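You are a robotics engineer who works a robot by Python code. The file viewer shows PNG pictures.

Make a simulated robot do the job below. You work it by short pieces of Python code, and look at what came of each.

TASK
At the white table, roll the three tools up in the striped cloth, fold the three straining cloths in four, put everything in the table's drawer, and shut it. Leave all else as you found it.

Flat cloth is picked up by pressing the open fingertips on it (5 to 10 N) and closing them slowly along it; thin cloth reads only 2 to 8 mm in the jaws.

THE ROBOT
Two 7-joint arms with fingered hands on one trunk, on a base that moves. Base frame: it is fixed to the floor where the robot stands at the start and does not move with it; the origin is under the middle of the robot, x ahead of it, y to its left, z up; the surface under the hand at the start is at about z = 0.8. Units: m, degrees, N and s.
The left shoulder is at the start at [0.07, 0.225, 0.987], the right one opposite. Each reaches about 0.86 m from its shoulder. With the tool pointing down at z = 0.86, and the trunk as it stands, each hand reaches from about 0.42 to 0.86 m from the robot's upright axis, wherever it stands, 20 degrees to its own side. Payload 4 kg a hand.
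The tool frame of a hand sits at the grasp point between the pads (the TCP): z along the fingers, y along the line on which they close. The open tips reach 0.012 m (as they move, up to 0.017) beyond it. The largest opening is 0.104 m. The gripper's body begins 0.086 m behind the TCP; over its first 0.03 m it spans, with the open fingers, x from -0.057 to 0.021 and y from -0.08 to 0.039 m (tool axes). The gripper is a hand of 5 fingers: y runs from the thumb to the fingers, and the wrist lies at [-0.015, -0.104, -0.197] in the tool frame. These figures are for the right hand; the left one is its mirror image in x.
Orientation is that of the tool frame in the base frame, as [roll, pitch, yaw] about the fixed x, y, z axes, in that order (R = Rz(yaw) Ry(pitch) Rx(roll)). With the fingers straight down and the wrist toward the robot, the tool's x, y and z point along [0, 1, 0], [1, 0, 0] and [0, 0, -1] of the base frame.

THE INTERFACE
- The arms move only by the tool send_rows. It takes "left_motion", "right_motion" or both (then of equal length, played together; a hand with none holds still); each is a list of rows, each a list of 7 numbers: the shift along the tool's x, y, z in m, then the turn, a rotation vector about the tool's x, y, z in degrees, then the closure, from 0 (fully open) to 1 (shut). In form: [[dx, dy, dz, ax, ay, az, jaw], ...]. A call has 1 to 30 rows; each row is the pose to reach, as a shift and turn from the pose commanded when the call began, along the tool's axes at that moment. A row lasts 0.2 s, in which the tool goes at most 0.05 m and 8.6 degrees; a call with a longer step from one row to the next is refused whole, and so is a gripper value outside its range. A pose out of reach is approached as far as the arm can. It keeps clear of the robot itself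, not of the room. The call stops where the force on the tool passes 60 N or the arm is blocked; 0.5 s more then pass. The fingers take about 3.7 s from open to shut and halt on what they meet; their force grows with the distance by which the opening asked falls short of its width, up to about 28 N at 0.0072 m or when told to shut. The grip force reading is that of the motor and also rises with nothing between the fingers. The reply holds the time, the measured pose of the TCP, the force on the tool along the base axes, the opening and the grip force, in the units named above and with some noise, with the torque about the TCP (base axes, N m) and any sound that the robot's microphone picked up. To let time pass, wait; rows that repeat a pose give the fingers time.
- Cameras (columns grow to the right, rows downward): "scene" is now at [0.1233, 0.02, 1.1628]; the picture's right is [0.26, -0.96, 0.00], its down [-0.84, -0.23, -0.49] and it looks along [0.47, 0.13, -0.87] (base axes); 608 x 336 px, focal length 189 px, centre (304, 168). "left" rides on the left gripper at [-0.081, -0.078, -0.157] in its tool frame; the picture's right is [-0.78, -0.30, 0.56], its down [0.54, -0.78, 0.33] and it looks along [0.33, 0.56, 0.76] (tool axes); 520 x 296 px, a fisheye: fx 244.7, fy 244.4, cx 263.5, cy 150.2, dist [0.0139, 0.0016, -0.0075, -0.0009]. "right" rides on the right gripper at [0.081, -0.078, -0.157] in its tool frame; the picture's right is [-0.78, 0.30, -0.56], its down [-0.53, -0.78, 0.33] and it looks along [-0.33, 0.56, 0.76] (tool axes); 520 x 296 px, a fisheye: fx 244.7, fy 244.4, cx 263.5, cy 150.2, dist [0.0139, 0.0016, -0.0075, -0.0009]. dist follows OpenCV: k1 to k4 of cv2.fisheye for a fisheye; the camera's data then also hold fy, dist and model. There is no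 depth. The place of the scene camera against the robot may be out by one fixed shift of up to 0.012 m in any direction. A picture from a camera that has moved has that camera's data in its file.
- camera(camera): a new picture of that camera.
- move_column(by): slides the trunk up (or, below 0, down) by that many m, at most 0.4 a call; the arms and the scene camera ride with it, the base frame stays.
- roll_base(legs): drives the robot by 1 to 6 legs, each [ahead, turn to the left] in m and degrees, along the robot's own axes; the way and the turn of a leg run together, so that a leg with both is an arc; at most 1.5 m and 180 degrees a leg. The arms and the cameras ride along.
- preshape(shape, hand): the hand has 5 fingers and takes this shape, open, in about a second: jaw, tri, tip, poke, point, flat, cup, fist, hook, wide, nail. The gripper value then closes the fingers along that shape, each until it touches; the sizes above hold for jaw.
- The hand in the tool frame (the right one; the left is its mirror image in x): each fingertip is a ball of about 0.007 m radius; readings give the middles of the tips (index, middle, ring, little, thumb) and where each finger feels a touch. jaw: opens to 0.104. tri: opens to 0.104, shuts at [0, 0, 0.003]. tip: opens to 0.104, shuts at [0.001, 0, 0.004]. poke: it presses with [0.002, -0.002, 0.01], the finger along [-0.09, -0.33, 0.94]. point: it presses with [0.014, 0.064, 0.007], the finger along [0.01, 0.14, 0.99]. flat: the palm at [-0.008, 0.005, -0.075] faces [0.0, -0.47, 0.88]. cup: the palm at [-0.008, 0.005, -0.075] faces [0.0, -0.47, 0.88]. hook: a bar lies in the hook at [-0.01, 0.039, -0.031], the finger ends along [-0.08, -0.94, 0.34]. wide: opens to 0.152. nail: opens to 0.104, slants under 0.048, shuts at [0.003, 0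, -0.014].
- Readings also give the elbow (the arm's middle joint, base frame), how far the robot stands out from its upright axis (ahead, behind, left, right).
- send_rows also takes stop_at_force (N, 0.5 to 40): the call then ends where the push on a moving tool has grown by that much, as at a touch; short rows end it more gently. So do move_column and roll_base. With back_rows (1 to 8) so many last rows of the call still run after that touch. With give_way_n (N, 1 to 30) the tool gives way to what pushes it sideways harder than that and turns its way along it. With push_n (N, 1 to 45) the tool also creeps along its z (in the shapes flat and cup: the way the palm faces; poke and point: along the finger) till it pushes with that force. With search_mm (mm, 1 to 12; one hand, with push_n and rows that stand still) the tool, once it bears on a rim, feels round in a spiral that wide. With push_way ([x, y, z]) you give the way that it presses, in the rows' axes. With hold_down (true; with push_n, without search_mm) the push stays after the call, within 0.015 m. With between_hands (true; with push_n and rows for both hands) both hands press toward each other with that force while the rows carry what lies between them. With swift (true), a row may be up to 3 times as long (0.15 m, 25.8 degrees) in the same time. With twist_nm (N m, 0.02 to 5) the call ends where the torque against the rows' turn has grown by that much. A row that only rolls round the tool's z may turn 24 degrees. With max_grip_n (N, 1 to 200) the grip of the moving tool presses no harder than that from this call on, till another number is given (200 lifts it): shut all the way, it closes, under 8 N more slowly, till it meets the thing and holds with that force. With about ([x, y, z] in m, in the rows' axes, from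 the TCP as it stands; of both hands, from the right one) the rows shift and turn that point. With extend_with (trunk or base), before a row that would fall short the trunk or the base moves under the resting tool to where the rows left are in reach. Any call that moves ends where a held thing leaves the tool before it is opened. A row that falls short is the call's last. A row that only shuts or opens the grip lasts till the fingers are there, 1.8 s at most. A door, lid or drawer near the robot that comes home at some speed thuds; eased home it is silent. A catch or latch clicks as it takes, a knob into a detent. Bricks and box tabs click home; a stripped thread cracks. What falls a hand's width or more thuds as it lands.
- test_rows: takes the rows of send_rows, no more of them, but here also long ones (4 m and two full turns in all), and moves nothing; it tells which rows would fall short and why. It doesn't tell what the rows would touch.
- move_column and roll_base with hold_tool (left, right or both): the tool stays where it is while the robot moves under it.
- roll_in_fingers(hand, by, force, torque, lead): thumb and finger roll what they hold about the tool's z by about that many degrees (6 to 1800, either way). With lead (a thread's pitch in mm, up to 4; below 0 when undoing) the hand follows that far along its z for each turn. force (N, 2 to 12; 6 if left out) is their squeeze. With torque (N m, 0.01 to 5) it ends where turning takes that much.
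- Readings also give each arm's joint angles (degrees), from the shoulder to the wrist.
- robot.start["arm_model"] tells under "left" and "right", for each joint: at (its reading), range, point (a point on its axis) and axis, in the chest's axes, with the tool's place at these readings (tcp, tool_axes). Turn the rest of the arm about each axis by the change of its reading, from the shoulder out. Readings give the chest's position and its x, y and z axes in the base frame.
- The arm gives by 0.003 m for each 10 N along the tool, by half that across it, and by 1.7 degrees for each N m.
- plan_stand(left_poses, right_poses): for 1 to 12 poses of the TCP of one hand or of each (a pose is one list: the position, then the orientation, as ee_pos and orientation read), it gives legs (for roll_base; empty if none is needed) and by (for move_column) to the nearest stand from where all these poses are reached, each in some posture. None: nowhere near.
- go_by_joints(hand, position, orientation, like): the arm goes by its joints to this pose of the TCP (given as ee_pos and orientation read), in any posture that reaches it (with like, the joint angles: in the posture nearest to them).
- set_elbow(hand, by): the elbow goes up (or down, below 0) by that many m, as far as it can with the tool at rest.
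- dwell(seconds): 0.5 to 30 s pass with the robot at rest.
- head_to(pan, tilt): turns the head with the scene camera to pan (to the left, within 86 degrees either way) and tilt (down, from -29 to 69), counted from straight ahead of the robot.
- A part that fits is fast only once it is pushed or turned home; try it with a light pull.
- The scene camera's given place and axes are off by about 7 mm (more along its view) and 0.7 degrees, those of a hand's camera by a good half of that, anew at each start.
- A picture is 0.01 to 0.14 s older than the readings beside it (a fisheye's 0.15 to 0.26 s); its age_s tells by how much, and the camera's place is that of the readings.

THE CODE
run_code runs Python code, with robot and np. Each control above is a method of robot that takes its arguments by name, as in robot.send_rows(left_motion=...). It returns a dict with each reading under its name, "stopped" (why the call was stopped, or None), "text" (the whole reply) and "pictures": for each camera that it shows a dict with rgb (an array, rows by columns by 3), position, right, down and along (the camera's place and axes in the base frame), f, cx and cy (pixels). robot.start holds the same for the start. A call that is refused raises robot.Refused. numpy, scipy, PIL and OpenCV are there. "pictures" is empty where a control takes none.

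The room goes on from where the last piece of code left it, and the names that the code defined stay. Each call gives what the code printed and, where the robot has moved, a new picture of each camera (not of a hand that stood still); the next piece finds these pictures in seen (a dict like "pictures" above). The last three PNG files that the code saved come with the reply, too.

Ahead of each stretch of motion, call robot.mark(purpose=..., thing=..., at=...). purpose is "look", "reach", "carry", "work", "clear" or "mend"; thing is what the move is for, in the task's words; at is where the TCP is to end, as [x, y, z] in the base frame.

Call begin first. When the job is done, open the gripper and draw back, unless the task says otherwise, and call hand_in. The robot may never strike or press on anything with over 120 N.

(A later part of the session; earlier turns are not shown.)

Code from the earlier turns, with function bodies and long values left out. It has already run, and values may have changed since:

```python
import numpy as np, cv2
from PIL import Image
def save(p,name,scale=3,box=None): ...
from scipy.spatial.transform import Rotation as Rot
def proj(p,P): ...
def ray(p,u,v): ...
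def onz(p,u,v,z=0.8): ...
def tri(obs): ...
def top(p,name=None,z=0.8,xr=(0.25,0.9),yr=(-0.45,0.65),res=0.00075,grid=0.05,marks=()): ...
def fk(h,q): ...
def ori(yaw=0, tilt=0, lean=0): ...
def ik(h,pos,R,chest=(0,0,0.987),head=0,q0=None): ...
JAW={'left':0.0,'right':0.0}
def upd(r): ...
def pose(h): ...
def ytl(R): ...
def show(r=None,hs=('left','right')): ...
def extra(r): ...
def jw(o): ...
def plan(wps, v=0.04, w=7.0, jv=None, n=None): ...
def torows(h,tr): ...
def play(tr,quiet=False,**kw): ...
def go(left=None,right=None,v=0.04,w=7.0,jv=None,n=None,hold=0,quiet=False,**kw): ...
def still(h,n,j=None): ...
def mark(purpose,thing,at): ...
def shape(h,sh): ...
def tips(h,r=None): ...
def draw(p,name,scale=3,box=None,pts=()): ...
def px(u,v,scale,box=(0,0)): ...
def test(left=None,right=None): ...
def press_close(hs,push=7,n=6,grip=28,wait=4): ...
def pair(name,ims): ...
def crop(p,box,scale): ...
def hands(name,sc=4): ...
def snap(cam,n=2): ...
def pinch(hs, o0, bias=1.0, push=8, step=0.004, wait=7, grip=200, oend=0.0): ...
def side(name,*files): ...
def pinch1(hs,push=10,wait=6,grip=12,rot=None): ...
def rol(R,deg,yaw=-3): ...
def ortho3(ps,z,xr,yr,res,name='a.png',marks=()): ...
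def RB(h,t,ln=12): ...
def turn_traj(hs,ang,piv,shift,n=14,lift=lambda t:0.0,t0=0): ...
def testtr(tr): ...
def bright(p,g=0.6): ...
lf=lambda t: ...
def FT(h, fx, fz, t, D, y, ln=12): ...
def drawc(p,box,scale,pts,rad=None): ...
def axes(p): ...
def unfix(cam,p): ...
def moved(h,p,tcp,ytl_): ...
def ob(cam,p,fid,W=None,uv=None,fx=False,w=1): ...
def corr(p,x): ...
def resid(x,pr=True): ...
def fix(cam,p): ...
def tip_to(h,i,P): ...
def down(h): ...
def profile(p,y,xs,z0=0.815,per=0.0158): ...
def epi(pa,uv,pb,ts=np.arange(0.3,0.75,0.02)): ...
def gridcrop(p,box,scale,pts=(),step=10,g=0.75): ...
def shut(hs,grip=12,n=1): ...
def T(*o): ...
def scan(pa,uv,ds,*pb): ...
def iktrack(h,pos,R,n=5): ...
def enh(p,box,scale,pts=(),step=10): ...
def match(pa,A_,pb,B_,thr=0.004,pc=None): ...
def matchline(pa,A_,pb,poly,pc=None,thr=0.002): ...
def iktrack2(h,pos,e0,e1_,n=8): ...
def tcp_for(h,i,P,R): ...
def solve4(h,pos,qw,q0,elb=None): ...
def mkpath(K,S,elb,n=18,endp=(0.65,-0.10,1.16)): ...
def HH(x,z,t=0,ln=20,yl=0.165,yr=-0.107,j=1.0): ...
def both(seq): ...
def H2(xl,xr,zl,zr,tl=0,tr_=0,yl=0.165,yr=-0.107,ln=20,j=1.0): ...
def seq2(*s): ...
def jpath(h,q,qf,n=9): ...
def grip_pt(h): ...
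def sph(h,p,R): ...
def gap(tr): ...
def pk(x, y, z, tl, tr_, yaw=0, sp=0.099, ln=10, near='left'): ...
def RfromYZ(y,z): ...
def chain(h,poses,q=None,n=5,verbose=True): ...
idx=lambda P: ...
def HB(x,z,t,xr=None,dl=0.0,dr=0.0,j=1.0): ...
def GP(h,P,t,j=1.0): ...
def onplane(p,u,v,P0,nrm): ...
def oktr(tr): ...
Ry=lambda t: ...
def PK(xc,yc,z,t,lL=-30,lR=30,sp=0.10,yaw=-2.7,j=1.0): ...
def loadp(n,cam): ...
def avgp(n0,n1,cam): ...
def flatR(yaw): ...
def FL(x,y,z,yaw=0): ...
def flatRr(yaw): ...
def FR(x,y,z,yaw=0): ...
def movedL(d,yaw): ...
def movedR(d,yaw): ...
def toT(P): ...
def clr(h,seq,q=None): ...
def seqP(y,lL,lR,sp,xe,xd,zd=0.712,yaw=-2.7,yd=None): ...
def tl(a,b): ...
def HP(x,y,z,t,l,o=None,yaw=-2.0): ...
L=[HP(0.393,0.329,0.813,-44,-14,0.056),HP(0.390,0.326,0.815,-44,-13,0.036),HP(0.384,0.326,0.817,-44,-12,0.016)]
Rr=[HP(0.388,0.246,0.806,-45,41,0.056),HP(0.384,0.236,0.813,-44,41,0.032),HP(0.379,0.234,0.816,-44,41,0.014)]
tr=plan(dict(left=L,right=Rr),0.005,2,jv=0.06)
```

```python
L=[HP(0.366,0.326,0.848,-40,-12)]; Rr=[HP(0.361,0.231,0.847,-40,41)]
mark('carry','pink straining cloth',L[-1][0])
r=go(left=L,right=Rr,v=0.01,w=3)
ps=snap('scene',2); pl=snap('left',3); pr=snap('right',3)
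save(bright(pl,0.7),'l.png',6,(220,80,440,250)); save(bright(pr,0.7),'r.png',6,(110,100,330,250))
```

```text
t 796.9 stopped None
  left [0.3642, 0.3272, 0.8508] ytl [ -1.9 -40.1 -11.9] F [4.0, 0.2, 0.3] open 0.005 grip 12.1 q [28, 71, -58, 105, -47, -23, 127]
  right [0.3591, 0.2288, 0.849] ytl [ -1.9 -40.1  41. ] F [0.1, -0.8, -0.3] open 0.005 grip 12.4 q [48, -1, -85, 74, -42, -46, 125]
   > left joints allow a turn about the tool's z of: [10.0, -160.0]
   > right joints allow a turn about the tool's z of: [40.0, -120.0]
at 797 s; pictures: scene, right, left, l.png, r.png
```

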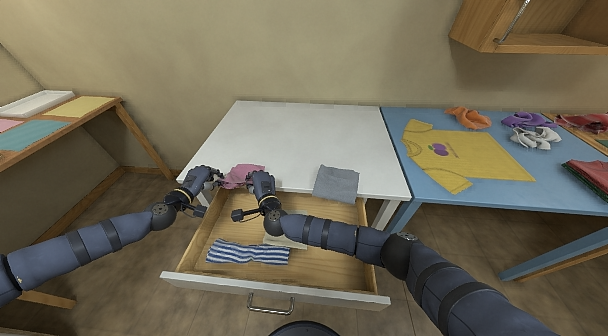

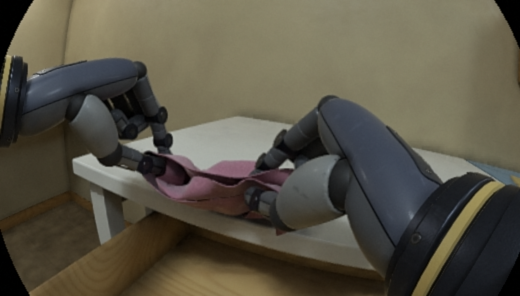

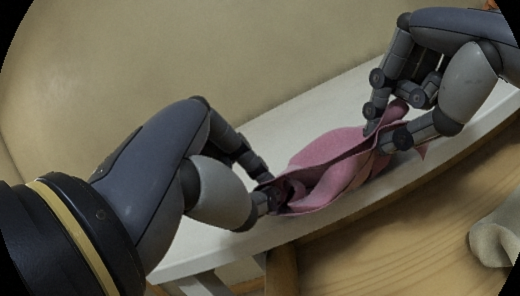

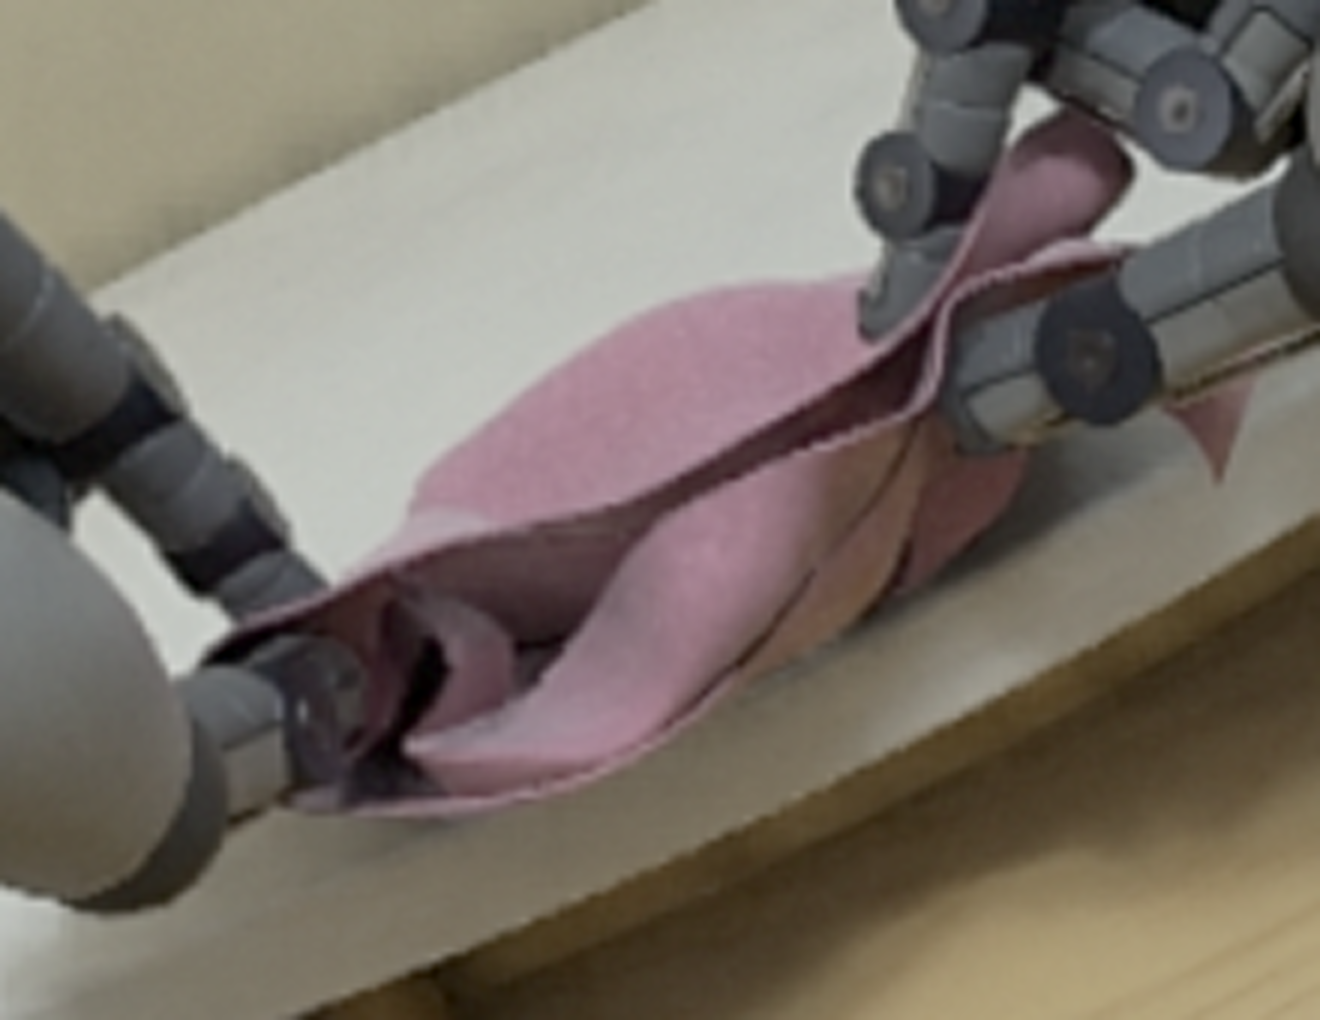

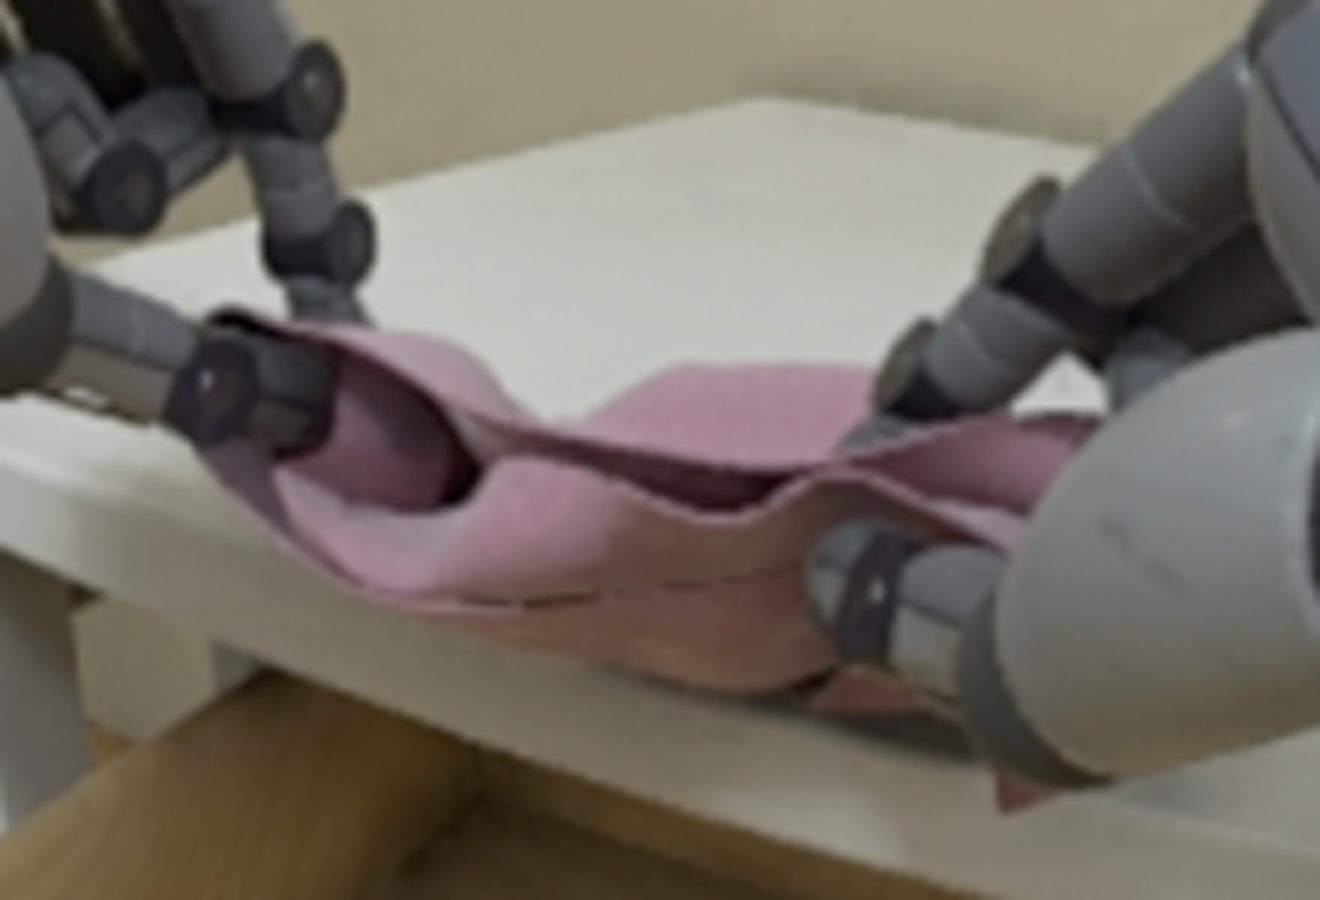

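```python
def tl(a,b):
    X,e=tri([(pl,220+a[0]/6-.5,80+a[1]/6-.5),(pr,110+b[0]/6-.5,100+b[1]/6-.5)]); return X.round(4),np.round(e,4)
print('corner4',tl((1218,480),(1003,810)))
print('crease',tl((890,600),(810,700)))
print('inner',tl((405,748),(275,470)))
print('hem4 mid',tl((740,665),(525,603)))
for h in ('left','right'): print(tips(h).round(4)[[0,4]])
ortho3([ps],0.806,(0.28,0.56),(0.14,0.42),0.0005,'a.png')
```

```text
corner4 (array([0.343, 0.207, 0.819]), array([0.001, 0.001]))
crease (array([0.387, 0.247, 0.801]), array([0.001, 0.001]))
inner (array([0.341, 0.318, 0.843]), array([0., 0.]))
hem4 mid (array([0.344, 0.277, 0.831]), array([0.001, 0.001]))
[[0.369 0.324 0.852]
 [0.359 0.326 0.845]]
[[0.363 0.233 0.854]
 [0.354 0.231 0.843]]
at 797 s; pictures: a.png
```

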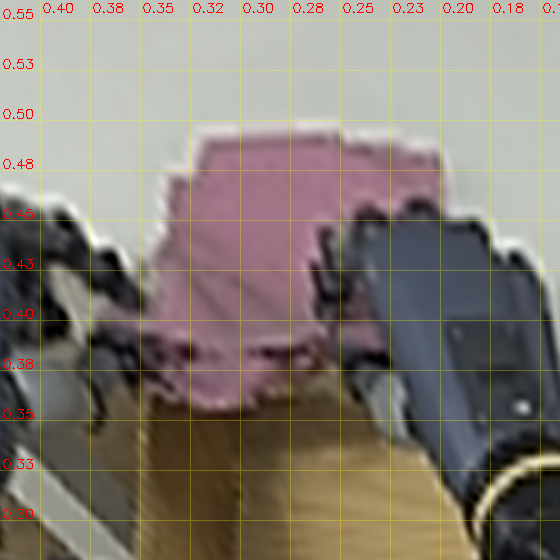

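```python
def PP(x,yc,z,t,lL=-9,lR=41,sp=0.096,o=None,yaw=-2.5):
    d=Rot.from_euler('z',yaw,degrees=True).apply([0,sp/2,0])
    return (HP(x+d[0],yc+d[1],z,t,lL,o,yaw),HP(x-d[0],yc-d[1],z,t,lR,o,yaw))
S=[PP(0.360,0.275,0.895,-25,-11),PP(0.352,0.268,0.945,-10),PP(0.344,0.264,0.942,-3),PP(0.359,0.262,0.895,0),PP(0.364,0.262,0.848,0)]
tr=plan(seq2(*S),0.02,5); print(len(tr['left']),gap(tr).min())
if oktr(tr):
    mark('carry','pink straining cloth',[0.237,0.31,0.716]); r=play(tr)
    ps=snap('scene',2); pl=snap('left',3); pr=snap('right',3)
    save(bright(pl,0.7),'l.png',3.5,(170,20,480,296)); save(bright(pr,0.7),'r.png',3.5,(50,20,360,296))
```

```text
15 0.012
t 800.3 stopped None
  left [0.3661, 0.3104, 0.8518] ytl [-2.5 -0.1 -8.8] F [0.3, 2.1, 2.1] open 0.005 grip 12.2 q [74, 65, -90, 99, 63, -43, 45]
  right [0.3617, 0.2113, 0.8508] ytl [-2.4  0.2 40.9] F [0.6, -0.1, 0.8] open 0.0043 grip 11.9 q [57, 1, -76, 76, 22, -50, 98]
   > left joints allow a turn about the tool's z of: [140.0, -170.0]
   > right joints allow a turn about the tool's z of: [60.0, -110.0]
at 801 s; pictures: scene, right, left, l.png, r.png
```

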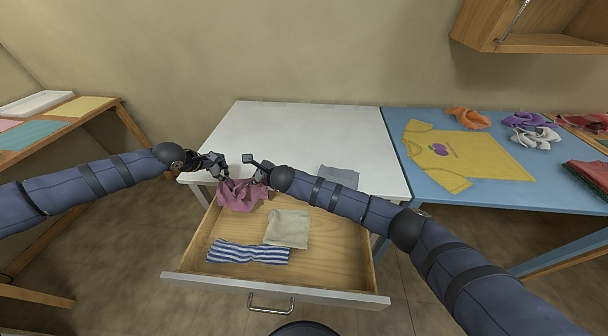

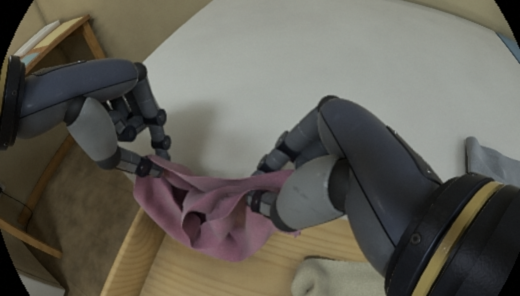

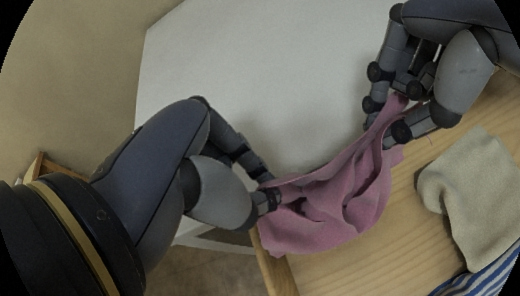

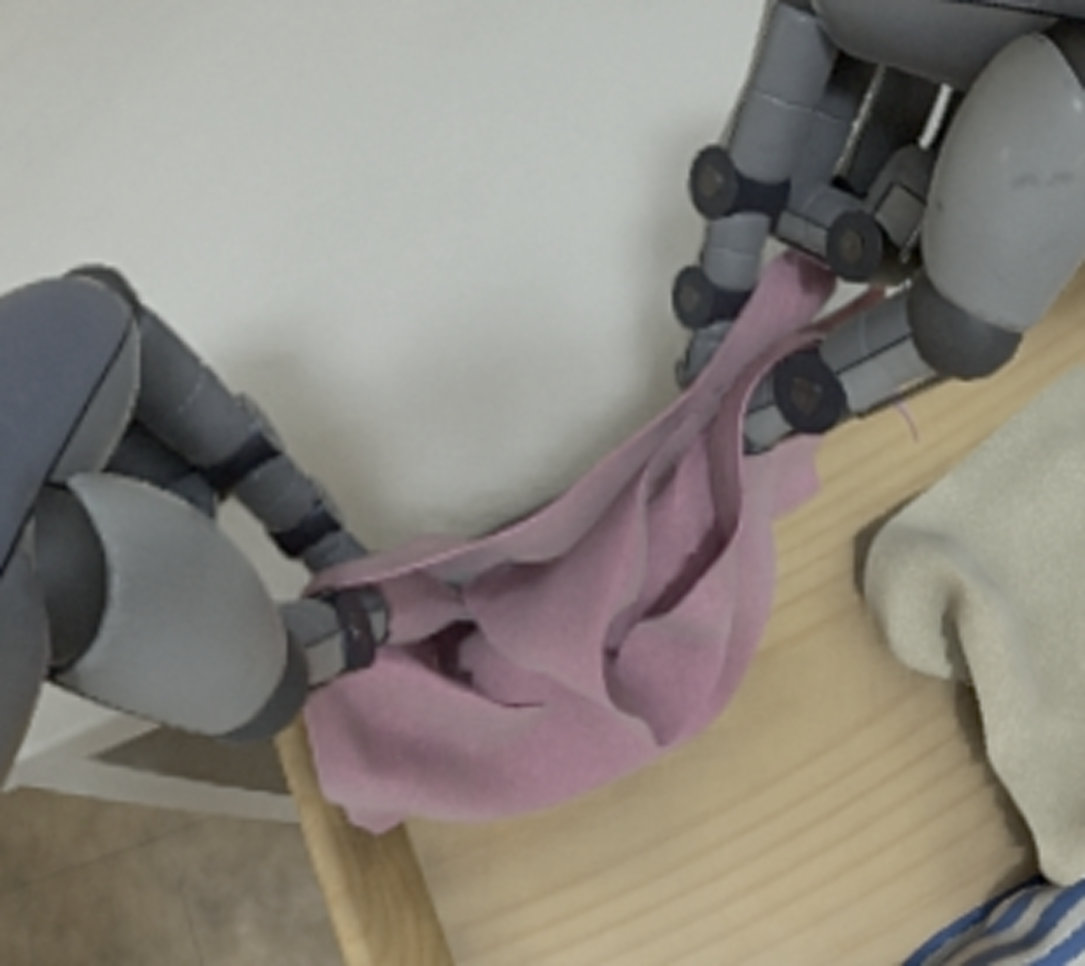

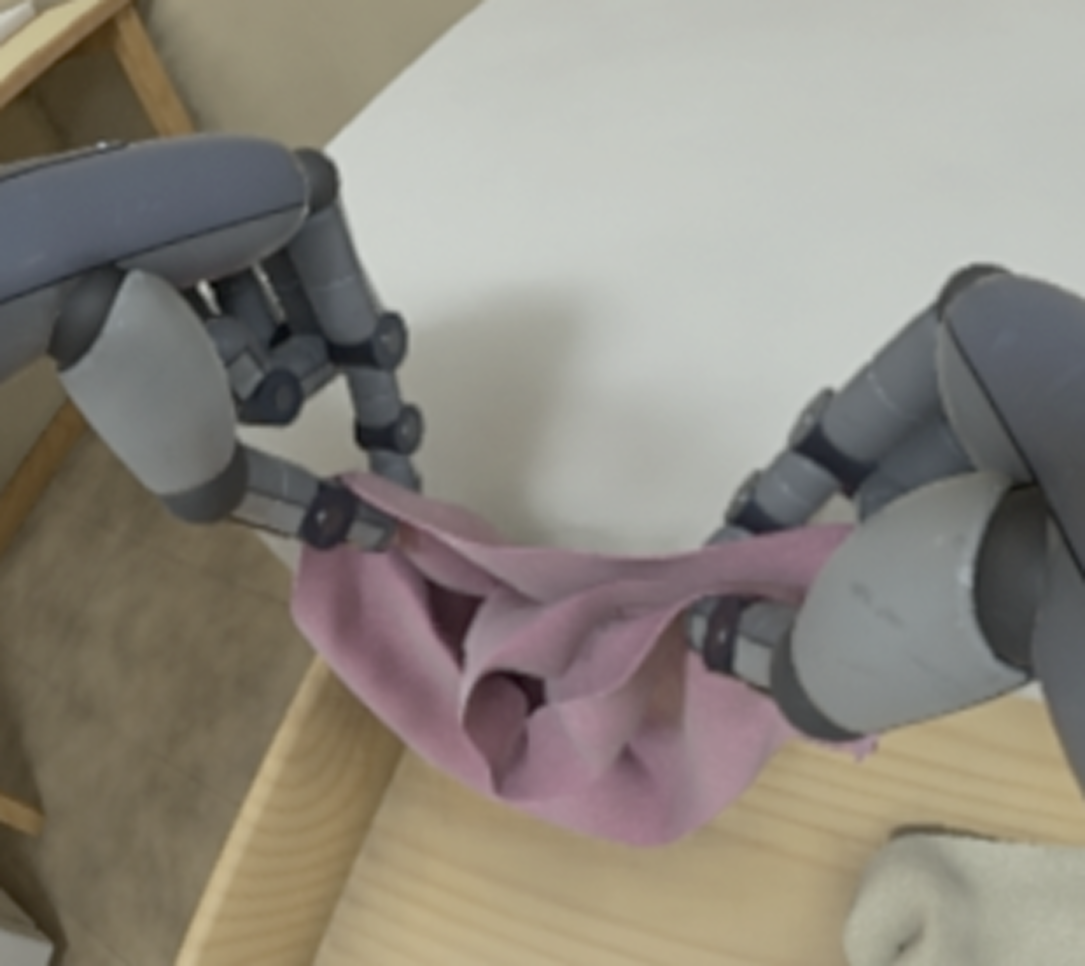

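```python
ps=snap('scene',6); pl=snap('left',4); pr=snap('right',4)
a=gridcrop(pl,(245,130,415,265),7,g=0.8); b=gridcrop(pr,(125,145,310,270),7,g=0.8)
Image.fromarray(a).save('l.png'); Image.fromarray(b).save('r.png')
Image.fromarray(gridcrop(ps,(200,160,290,225),12,g=0.8)).save('s.png')
```

```text
at 801 s; pictures: l.png, r.png, s.png
```

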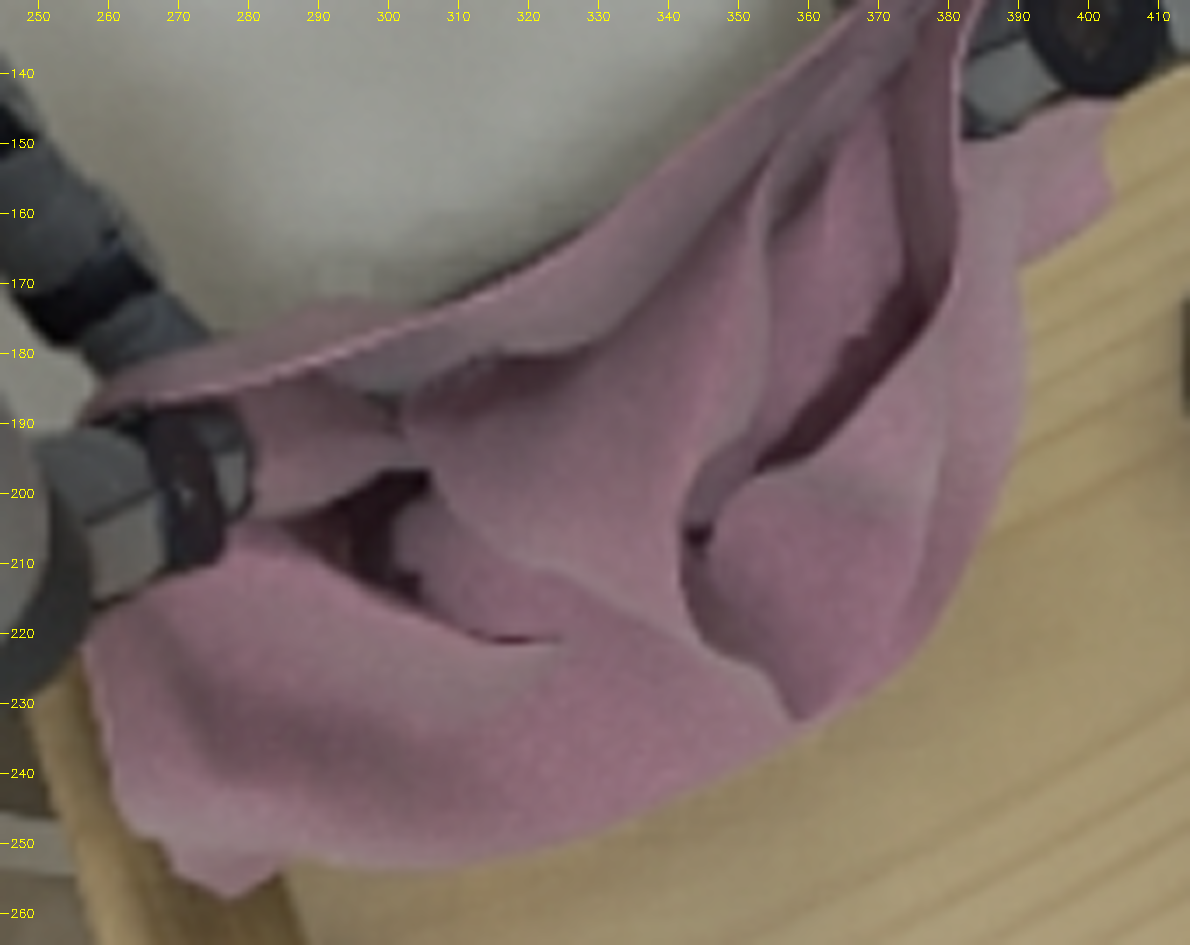

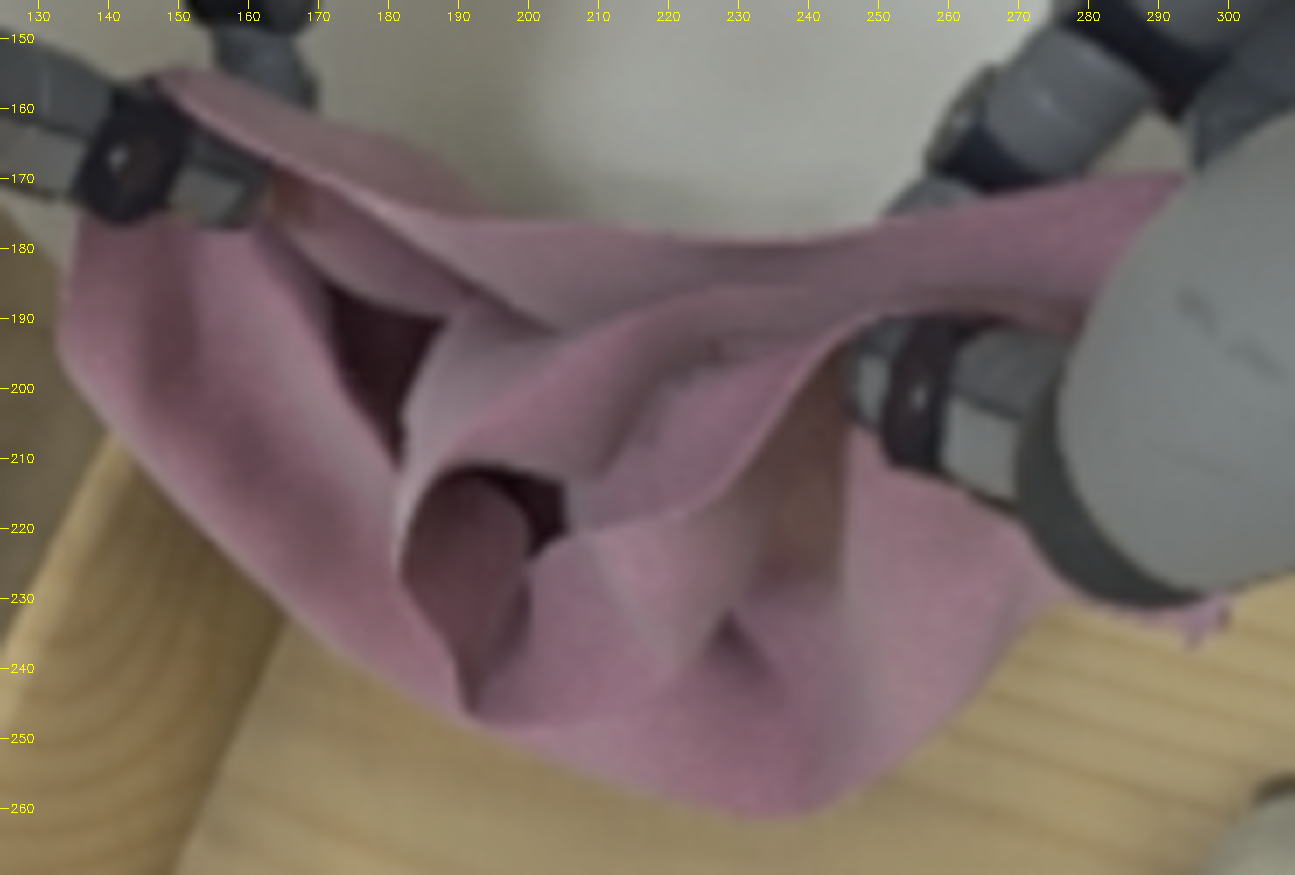

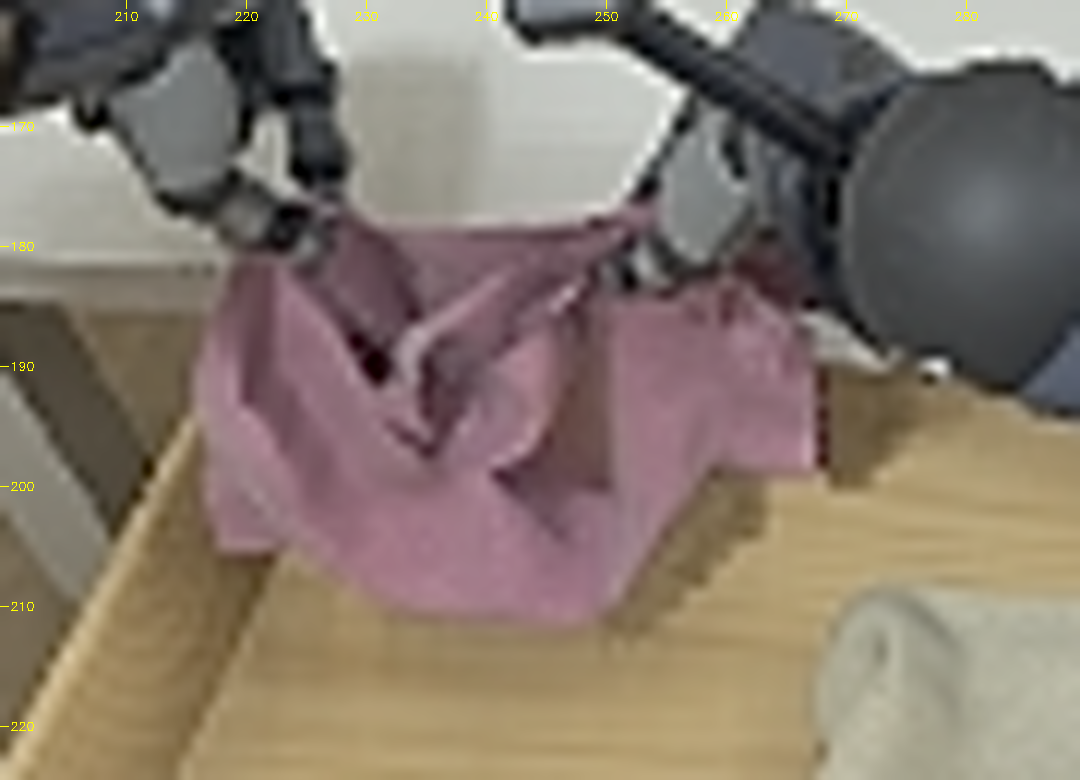

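```python
def t3(*o):
    X,e=tri(o); return X.round(3),np.round(e,4)
print('inner tip',t3((pl,358.5,232.5),(pr,192,246.5),(ps,235.3,197.5)))
print('bottom left',t3((pl,277,257),(ps,218.5,205)))
print('bottom right',t3((pl,403,157),(ps,267,198.5),(pr,295,236)))
print('collar left',t3((pr,133,195),(ps,216,192)))
print('collar near',t3((pr,237,261),(ps,248,211)))
print('dark notch',t3((pr,229,232),(ps,241,199)))
print('inner top left',t3((pl,302,188),(pr,190,190)))
for z in (0.82,0.79,0.76,0.73,0.70):
    print(z,[onz(ps,*u,z).round(3)[:2].tolist() for u in ((232,210),(249,211),(258,198))],[onz(pr,*u,z).round(3)[:2].tolist() for u in ((170,233),(237,261),(262,245))],[onz(pl,*u,z).round(3)[:2].tolist() for u in ((310,253),(375,224),(390,185))])
```

```text
inner tip (array([0.306, 0.265, 0.818]), array([0.001, 0.002, 0.002]))
bottom left (array([0.337, 0.372, 0.72 ]), array([0.002, 0.002]))
bottom right (array([0.363, 0.177, 0.741]), array([0.002, 0.002, 0.003]))
collar left (array([0.336, 0.351, 0.812]), array([0.004, 0.004]))
collar near (array([0.318, 0.244, 0.717]), array([0.001, 0.001]))
dark notch (array([0.339, 0.258, 0.768]), array([0.009, 0.009]))
inner top left (array([0.366, 0.293, 0.808]), array([0.003, 0.003]))
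0.82 [[0.256, 0.26], [0.255, 0.203], [0.308, 0.186]] [[0.311, 0.287], [0.305, 0.219], [0.323, 0.202]] [[0.309, 0.309], [0.305, 0.251], [0.327, 0.224]]
0.79 [[0.274, 0.275], [0.274, 0.214], [0.33, 0.196]] [[0.316, 0.304], [0.309, 0.226], [0.33, 0.207]] [[0.313, 0.315], [0.309, 0.249], [0.334, 0.218]]
0.76 [[0.293, 0.289], [0.292, 0.226], [0.351, 0.206]] [[0.321, 0.322], [0.313, 0.233], [0.337, 0.212]] [[0.317, 0.322], [0.313, 0.247], [0.34, 0.213]]
0.73 [[0.311, 0.303], [0.31, 0.237], [0.372, 0.216]] [[0.326, 0.339], [0.317, 0.24], [0.344, 0.216]] [[0.322, 0.329], [0.316, 0.246], [0.347, 0.207]]
0.7 [[0.329, 0.318], [0.328, 0.248], [0.393, 0.226]] [[0.33, 0.356], [0.321, 0.247], [0.35, 0.221]] [[0.326, 0.336], [0.32, 0.244], [0.354, 0.201]]
at 801 s; pictures: none, as the robot has not moved
```

```python
kk=dict(lL=-12,lR=38)
S=[PP(0.350,0.255,0.90,0),PP(0.355,0.235,0.962,-3,**kk),PP(0.45,0.19,0.972,-10,**kk),PP(0.545,0.165,0.955,-18,**kk),PP(0.52,0.165,0.915,-22,**kk),PP(0.455,0.165,0.865,-32,**kk),PP(0.40,0.165,0.842,-40,**kk),PP(0.352,0.165,0.835,-43,**kk)]
clr('left',[s[0] for s in S]); clr('right',[s[1] for s in S])
tr=plan(seq2(*S),0.024,5); print(len(tr['left']),gap(tr).min(),oktr({h:t[:30] for h,t in tr.items()}))
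```

```text
l [0.352 0.304 0.904] [ 79  68 -87 105  66 -50  45] err 0.0 wr [0.25 0.35 1.1 ] {}
l [0.357 0.284 0.966] [ 84  68 -84 107  70 -53  46] err 0.0 wr [0.25 0.34 1.15] {}
l [0.451 0.239 0.976] [ 84  53 -84  92  63 -48  48] err 0.0 wr [0.32 0.3  1.14] {}
l [0.546 0.214 0.959] [ 81  40 -84  71  59 -36  44] err 0.0 wr [0.39 0.28 1.11] {}
l [0.521 0.214 0.919] [ 73  44 -81  80  42 -32  57] err 0.0 wr [0.36 0.28 1.06] {}
l [0.455 0.214 0.868] [ 49  50 -66  96   4 -31  78] err 0.0 wr [0.27 0.28 0.97] {}
l [0.4   0.214 0.845] [ 29  52 -53 105 -24 -31  92] err 0.0 wr [0.2  0.28 0.92] {}
l [0.351 0.214 0.838] [ 17  54 -48 112 -38 -33 100] err 0.0 wr [0.15 0.28 0.91] {}
r [0.348 0.204 0.903] [ 60   3 -74  85  25 -58  99] err 0.0 wr [0.24 0.07 1.04] {}
r [0.353 0.185 0.965] [ 67   5 -71  91  29 -66  96] err 0.0 wr [0.24 0.06 1.11] {}
r [0.447 0.14  0.975] [ 70   8 -70  78  32 -52  85] err 0.0 wr [0.31 0.01 1.1 ] {}
r [0.542 0.115 0.958] [ 72   4 -72  54  35 -32  74] err 0.0 wr [ 0.39 -0.01  1.06] {}
r [0.517 0.115 0.918] [ 63   6 -69  62  17 -31  82] err 0.0 wr [ 0.36 -0.01  1.01] {}
r [0.451 0.115 0.868] [ 44   8 -61  77 -16 -31  92] err 0.0 wr [ 0.28 -0.01  0.94] {}
r [0.396 0.115 0.844] [ 31   8 -57  85 -39 -29  97] err 0.0 wr [ 0.22 -0.01  0.89] {}
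r [0.348 0.115 0.837] [ 23  10 -57  92 -49 -31  99] err 0.0 wr [ 0.17 -0.01  0.87] {}
28 0.011 True
at 801 s; pictures: scene
```

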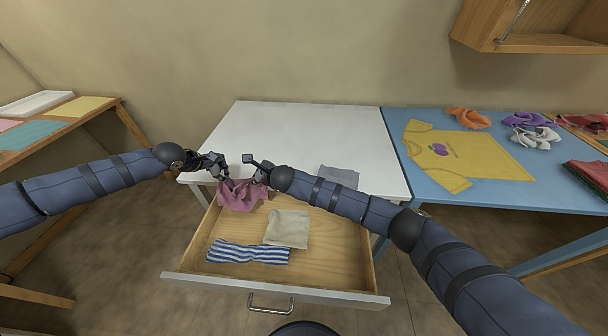

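```python
mark('mend','pink straining cloth',S[-1][0][0]); r=play(tr)
ps=snap('scene',4); pl=snap('left',3); pr=snap('right',3)
save(bright(pl,0.7),'l.png',6,(220,70,440,250)); save(bright(pr,0.7),'r.png',6,(100,100,330,260))
ortho3([ps],0.806,(0.28,0.56),(0.02,0.32),0.0005,'a.png')
```

```text
t 807.3 stopped None
  left [0.3509, 0.2142, 0.838] ytl [ -2.2 -42.9 -12.2] F [3.3, 0.4, -1.0] open 0.005 grip 12.2 q [19, 56, -51, 112, -39, -34, 103]
  right [0.3474, 0.1147, 0.8379] ytl [ -3.  -42.8  38.4] F [-0.6, 0.3, 0.5] open 0.0026 grip 11.9 q [23, 10, -58, 92, -50, -32, 101]
   > left joints allow a turn about the tool's z of: [280.0, -140.0]
   > right joints allow a turn about the tool's z of: [40.0, -320.0]
at 808 s; pictures: scene, right, left, l.png, r.png, a.png
```

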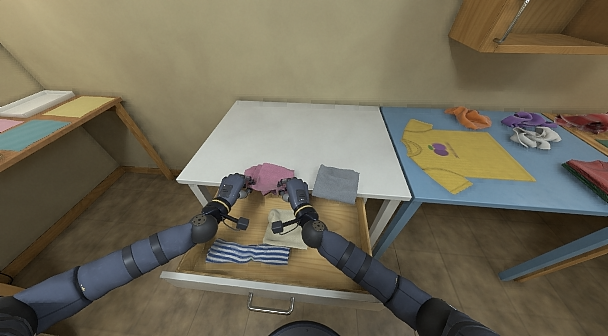

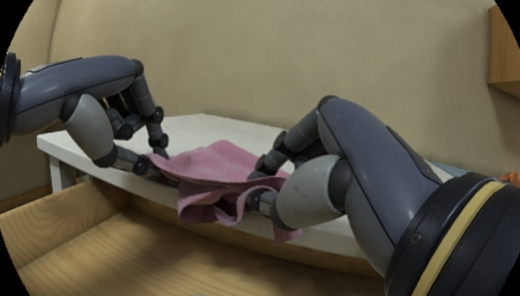

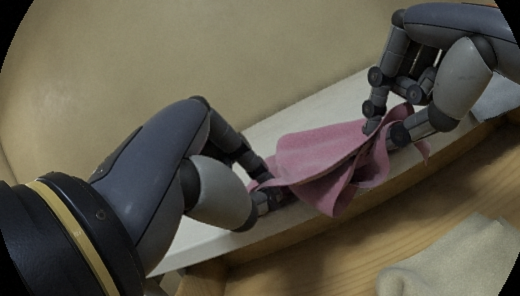

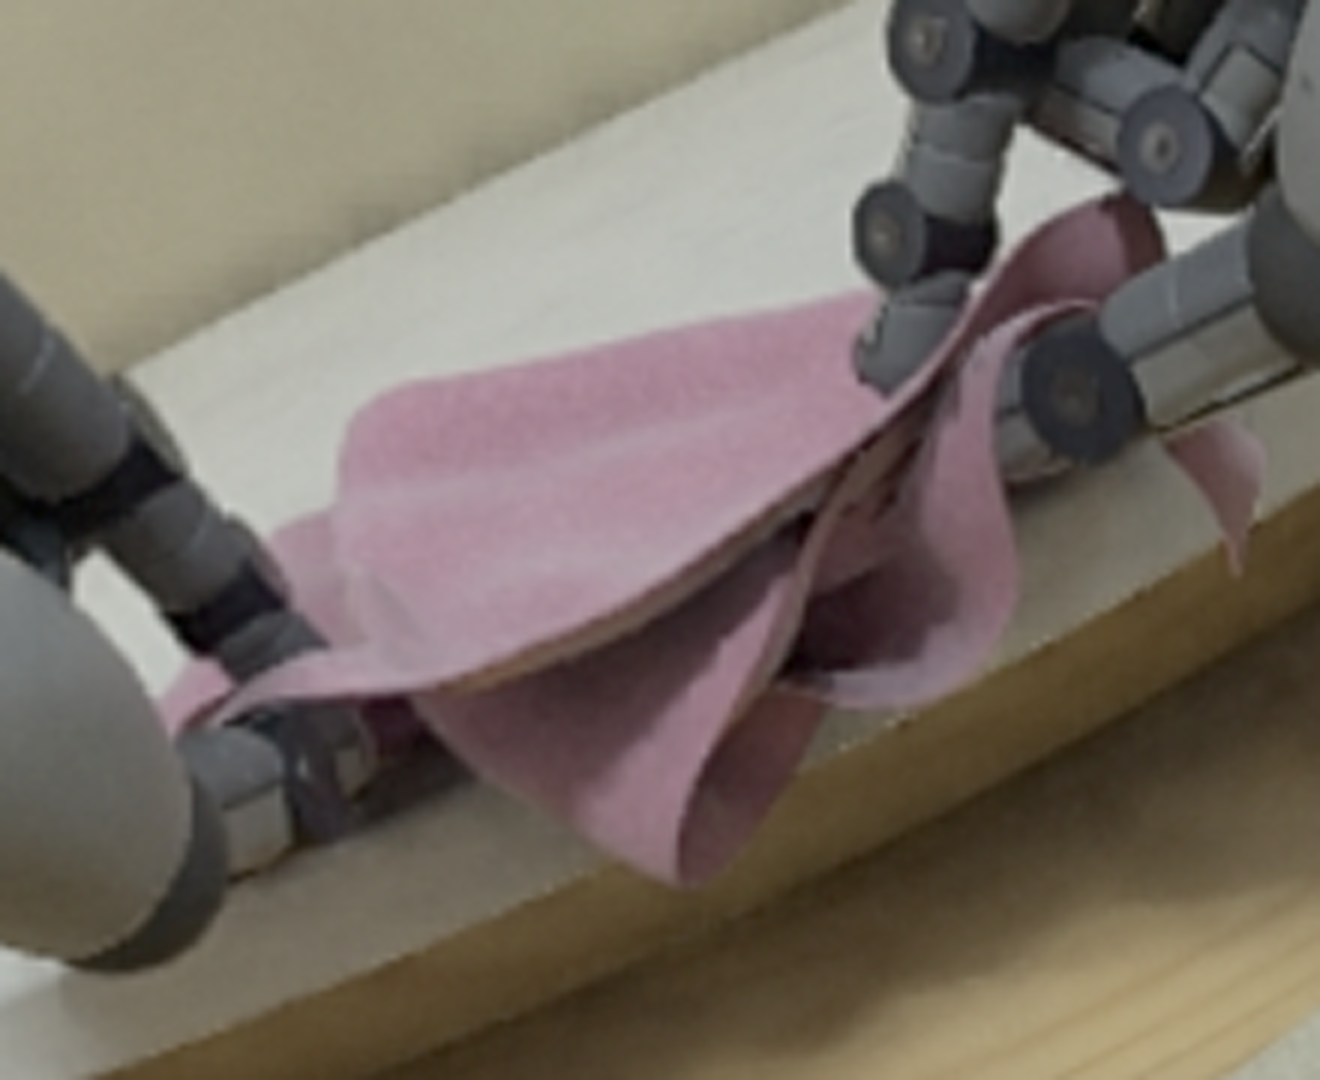

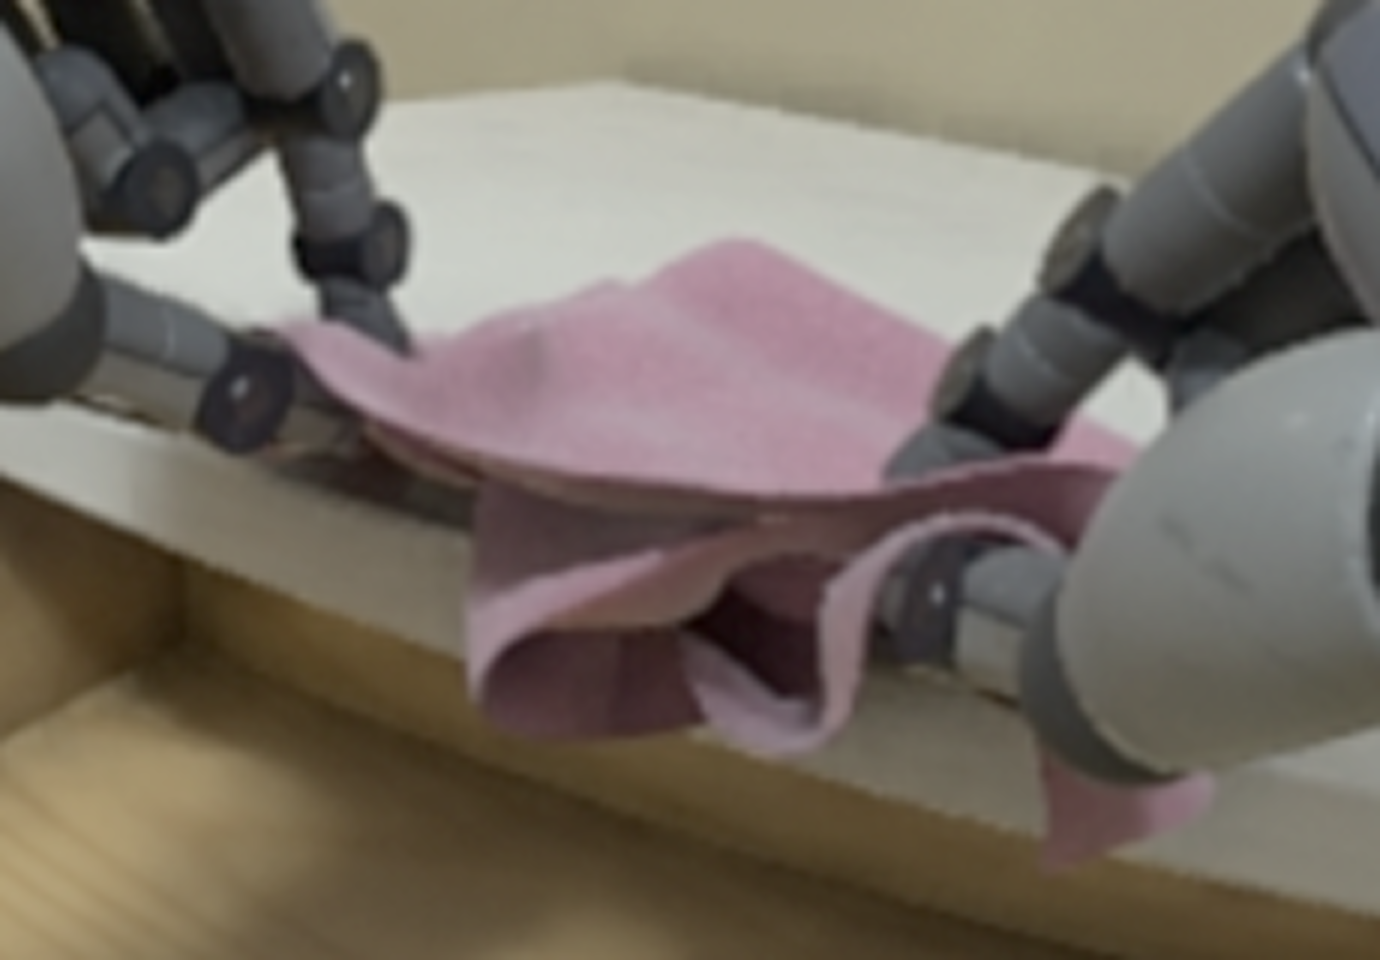

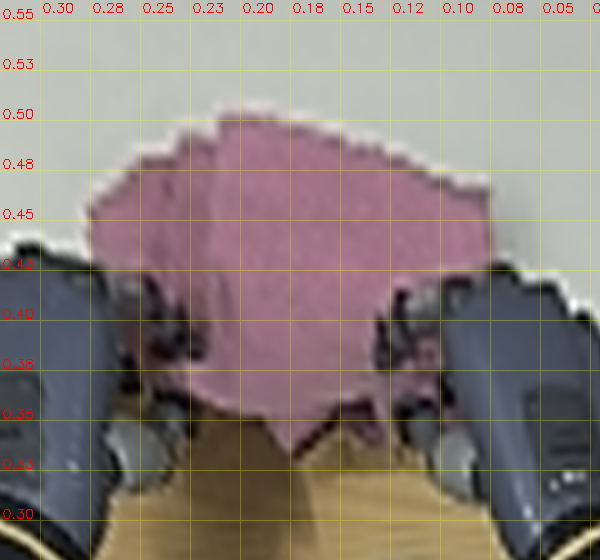

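```python
pl=snap('left',6); pr=snap('right',6); ps=snap('scene',6)
print('flap',t3((pl,426.2,164.5),(pr,274.8,244.2)))
print('flap2',t3((pl,430,148),(pr,302,230)))
print('loop tip',t3((pl,220+680/6,70+870/6),(pr,100+478/6,100+700/6)))
print('S',t3((pl,220+780/6,70+685/6),(pr,100+685/6,100+632/6)))
print('U',t3((pl,220+960/6,70+690/6),(pr,100+800/6,100+752/6)))
Image.fromarray(gridcrop(pl,(240,110,440,230),7,g=0.5)).save('l.png'); Image.fromarray(gridcrop(pr,(130,150,310,255),8,g=0.5)).save('r.png')
Image.fromarray(gridcrop(ps,(228,155,312,205),14,g=0.8)).save('s.png')
```

```text
flap (array([0.329, 0.093, 0.801]), array([0., 0.]))
flap2 (array([0.348, 0.074, 0.804]), array([0.004, 0.004]))
loop tip (array([0.335, 0.178, 0.798]), array([0., 0.]))
S (array([0.354, 0.154, 0.807]), array([0.001, 0.001]))
U (array([0.345, 0.131, 0.797]), array([0.001, 0.001]))
at 808 s; pictures: l.png, r.png, s.png
```

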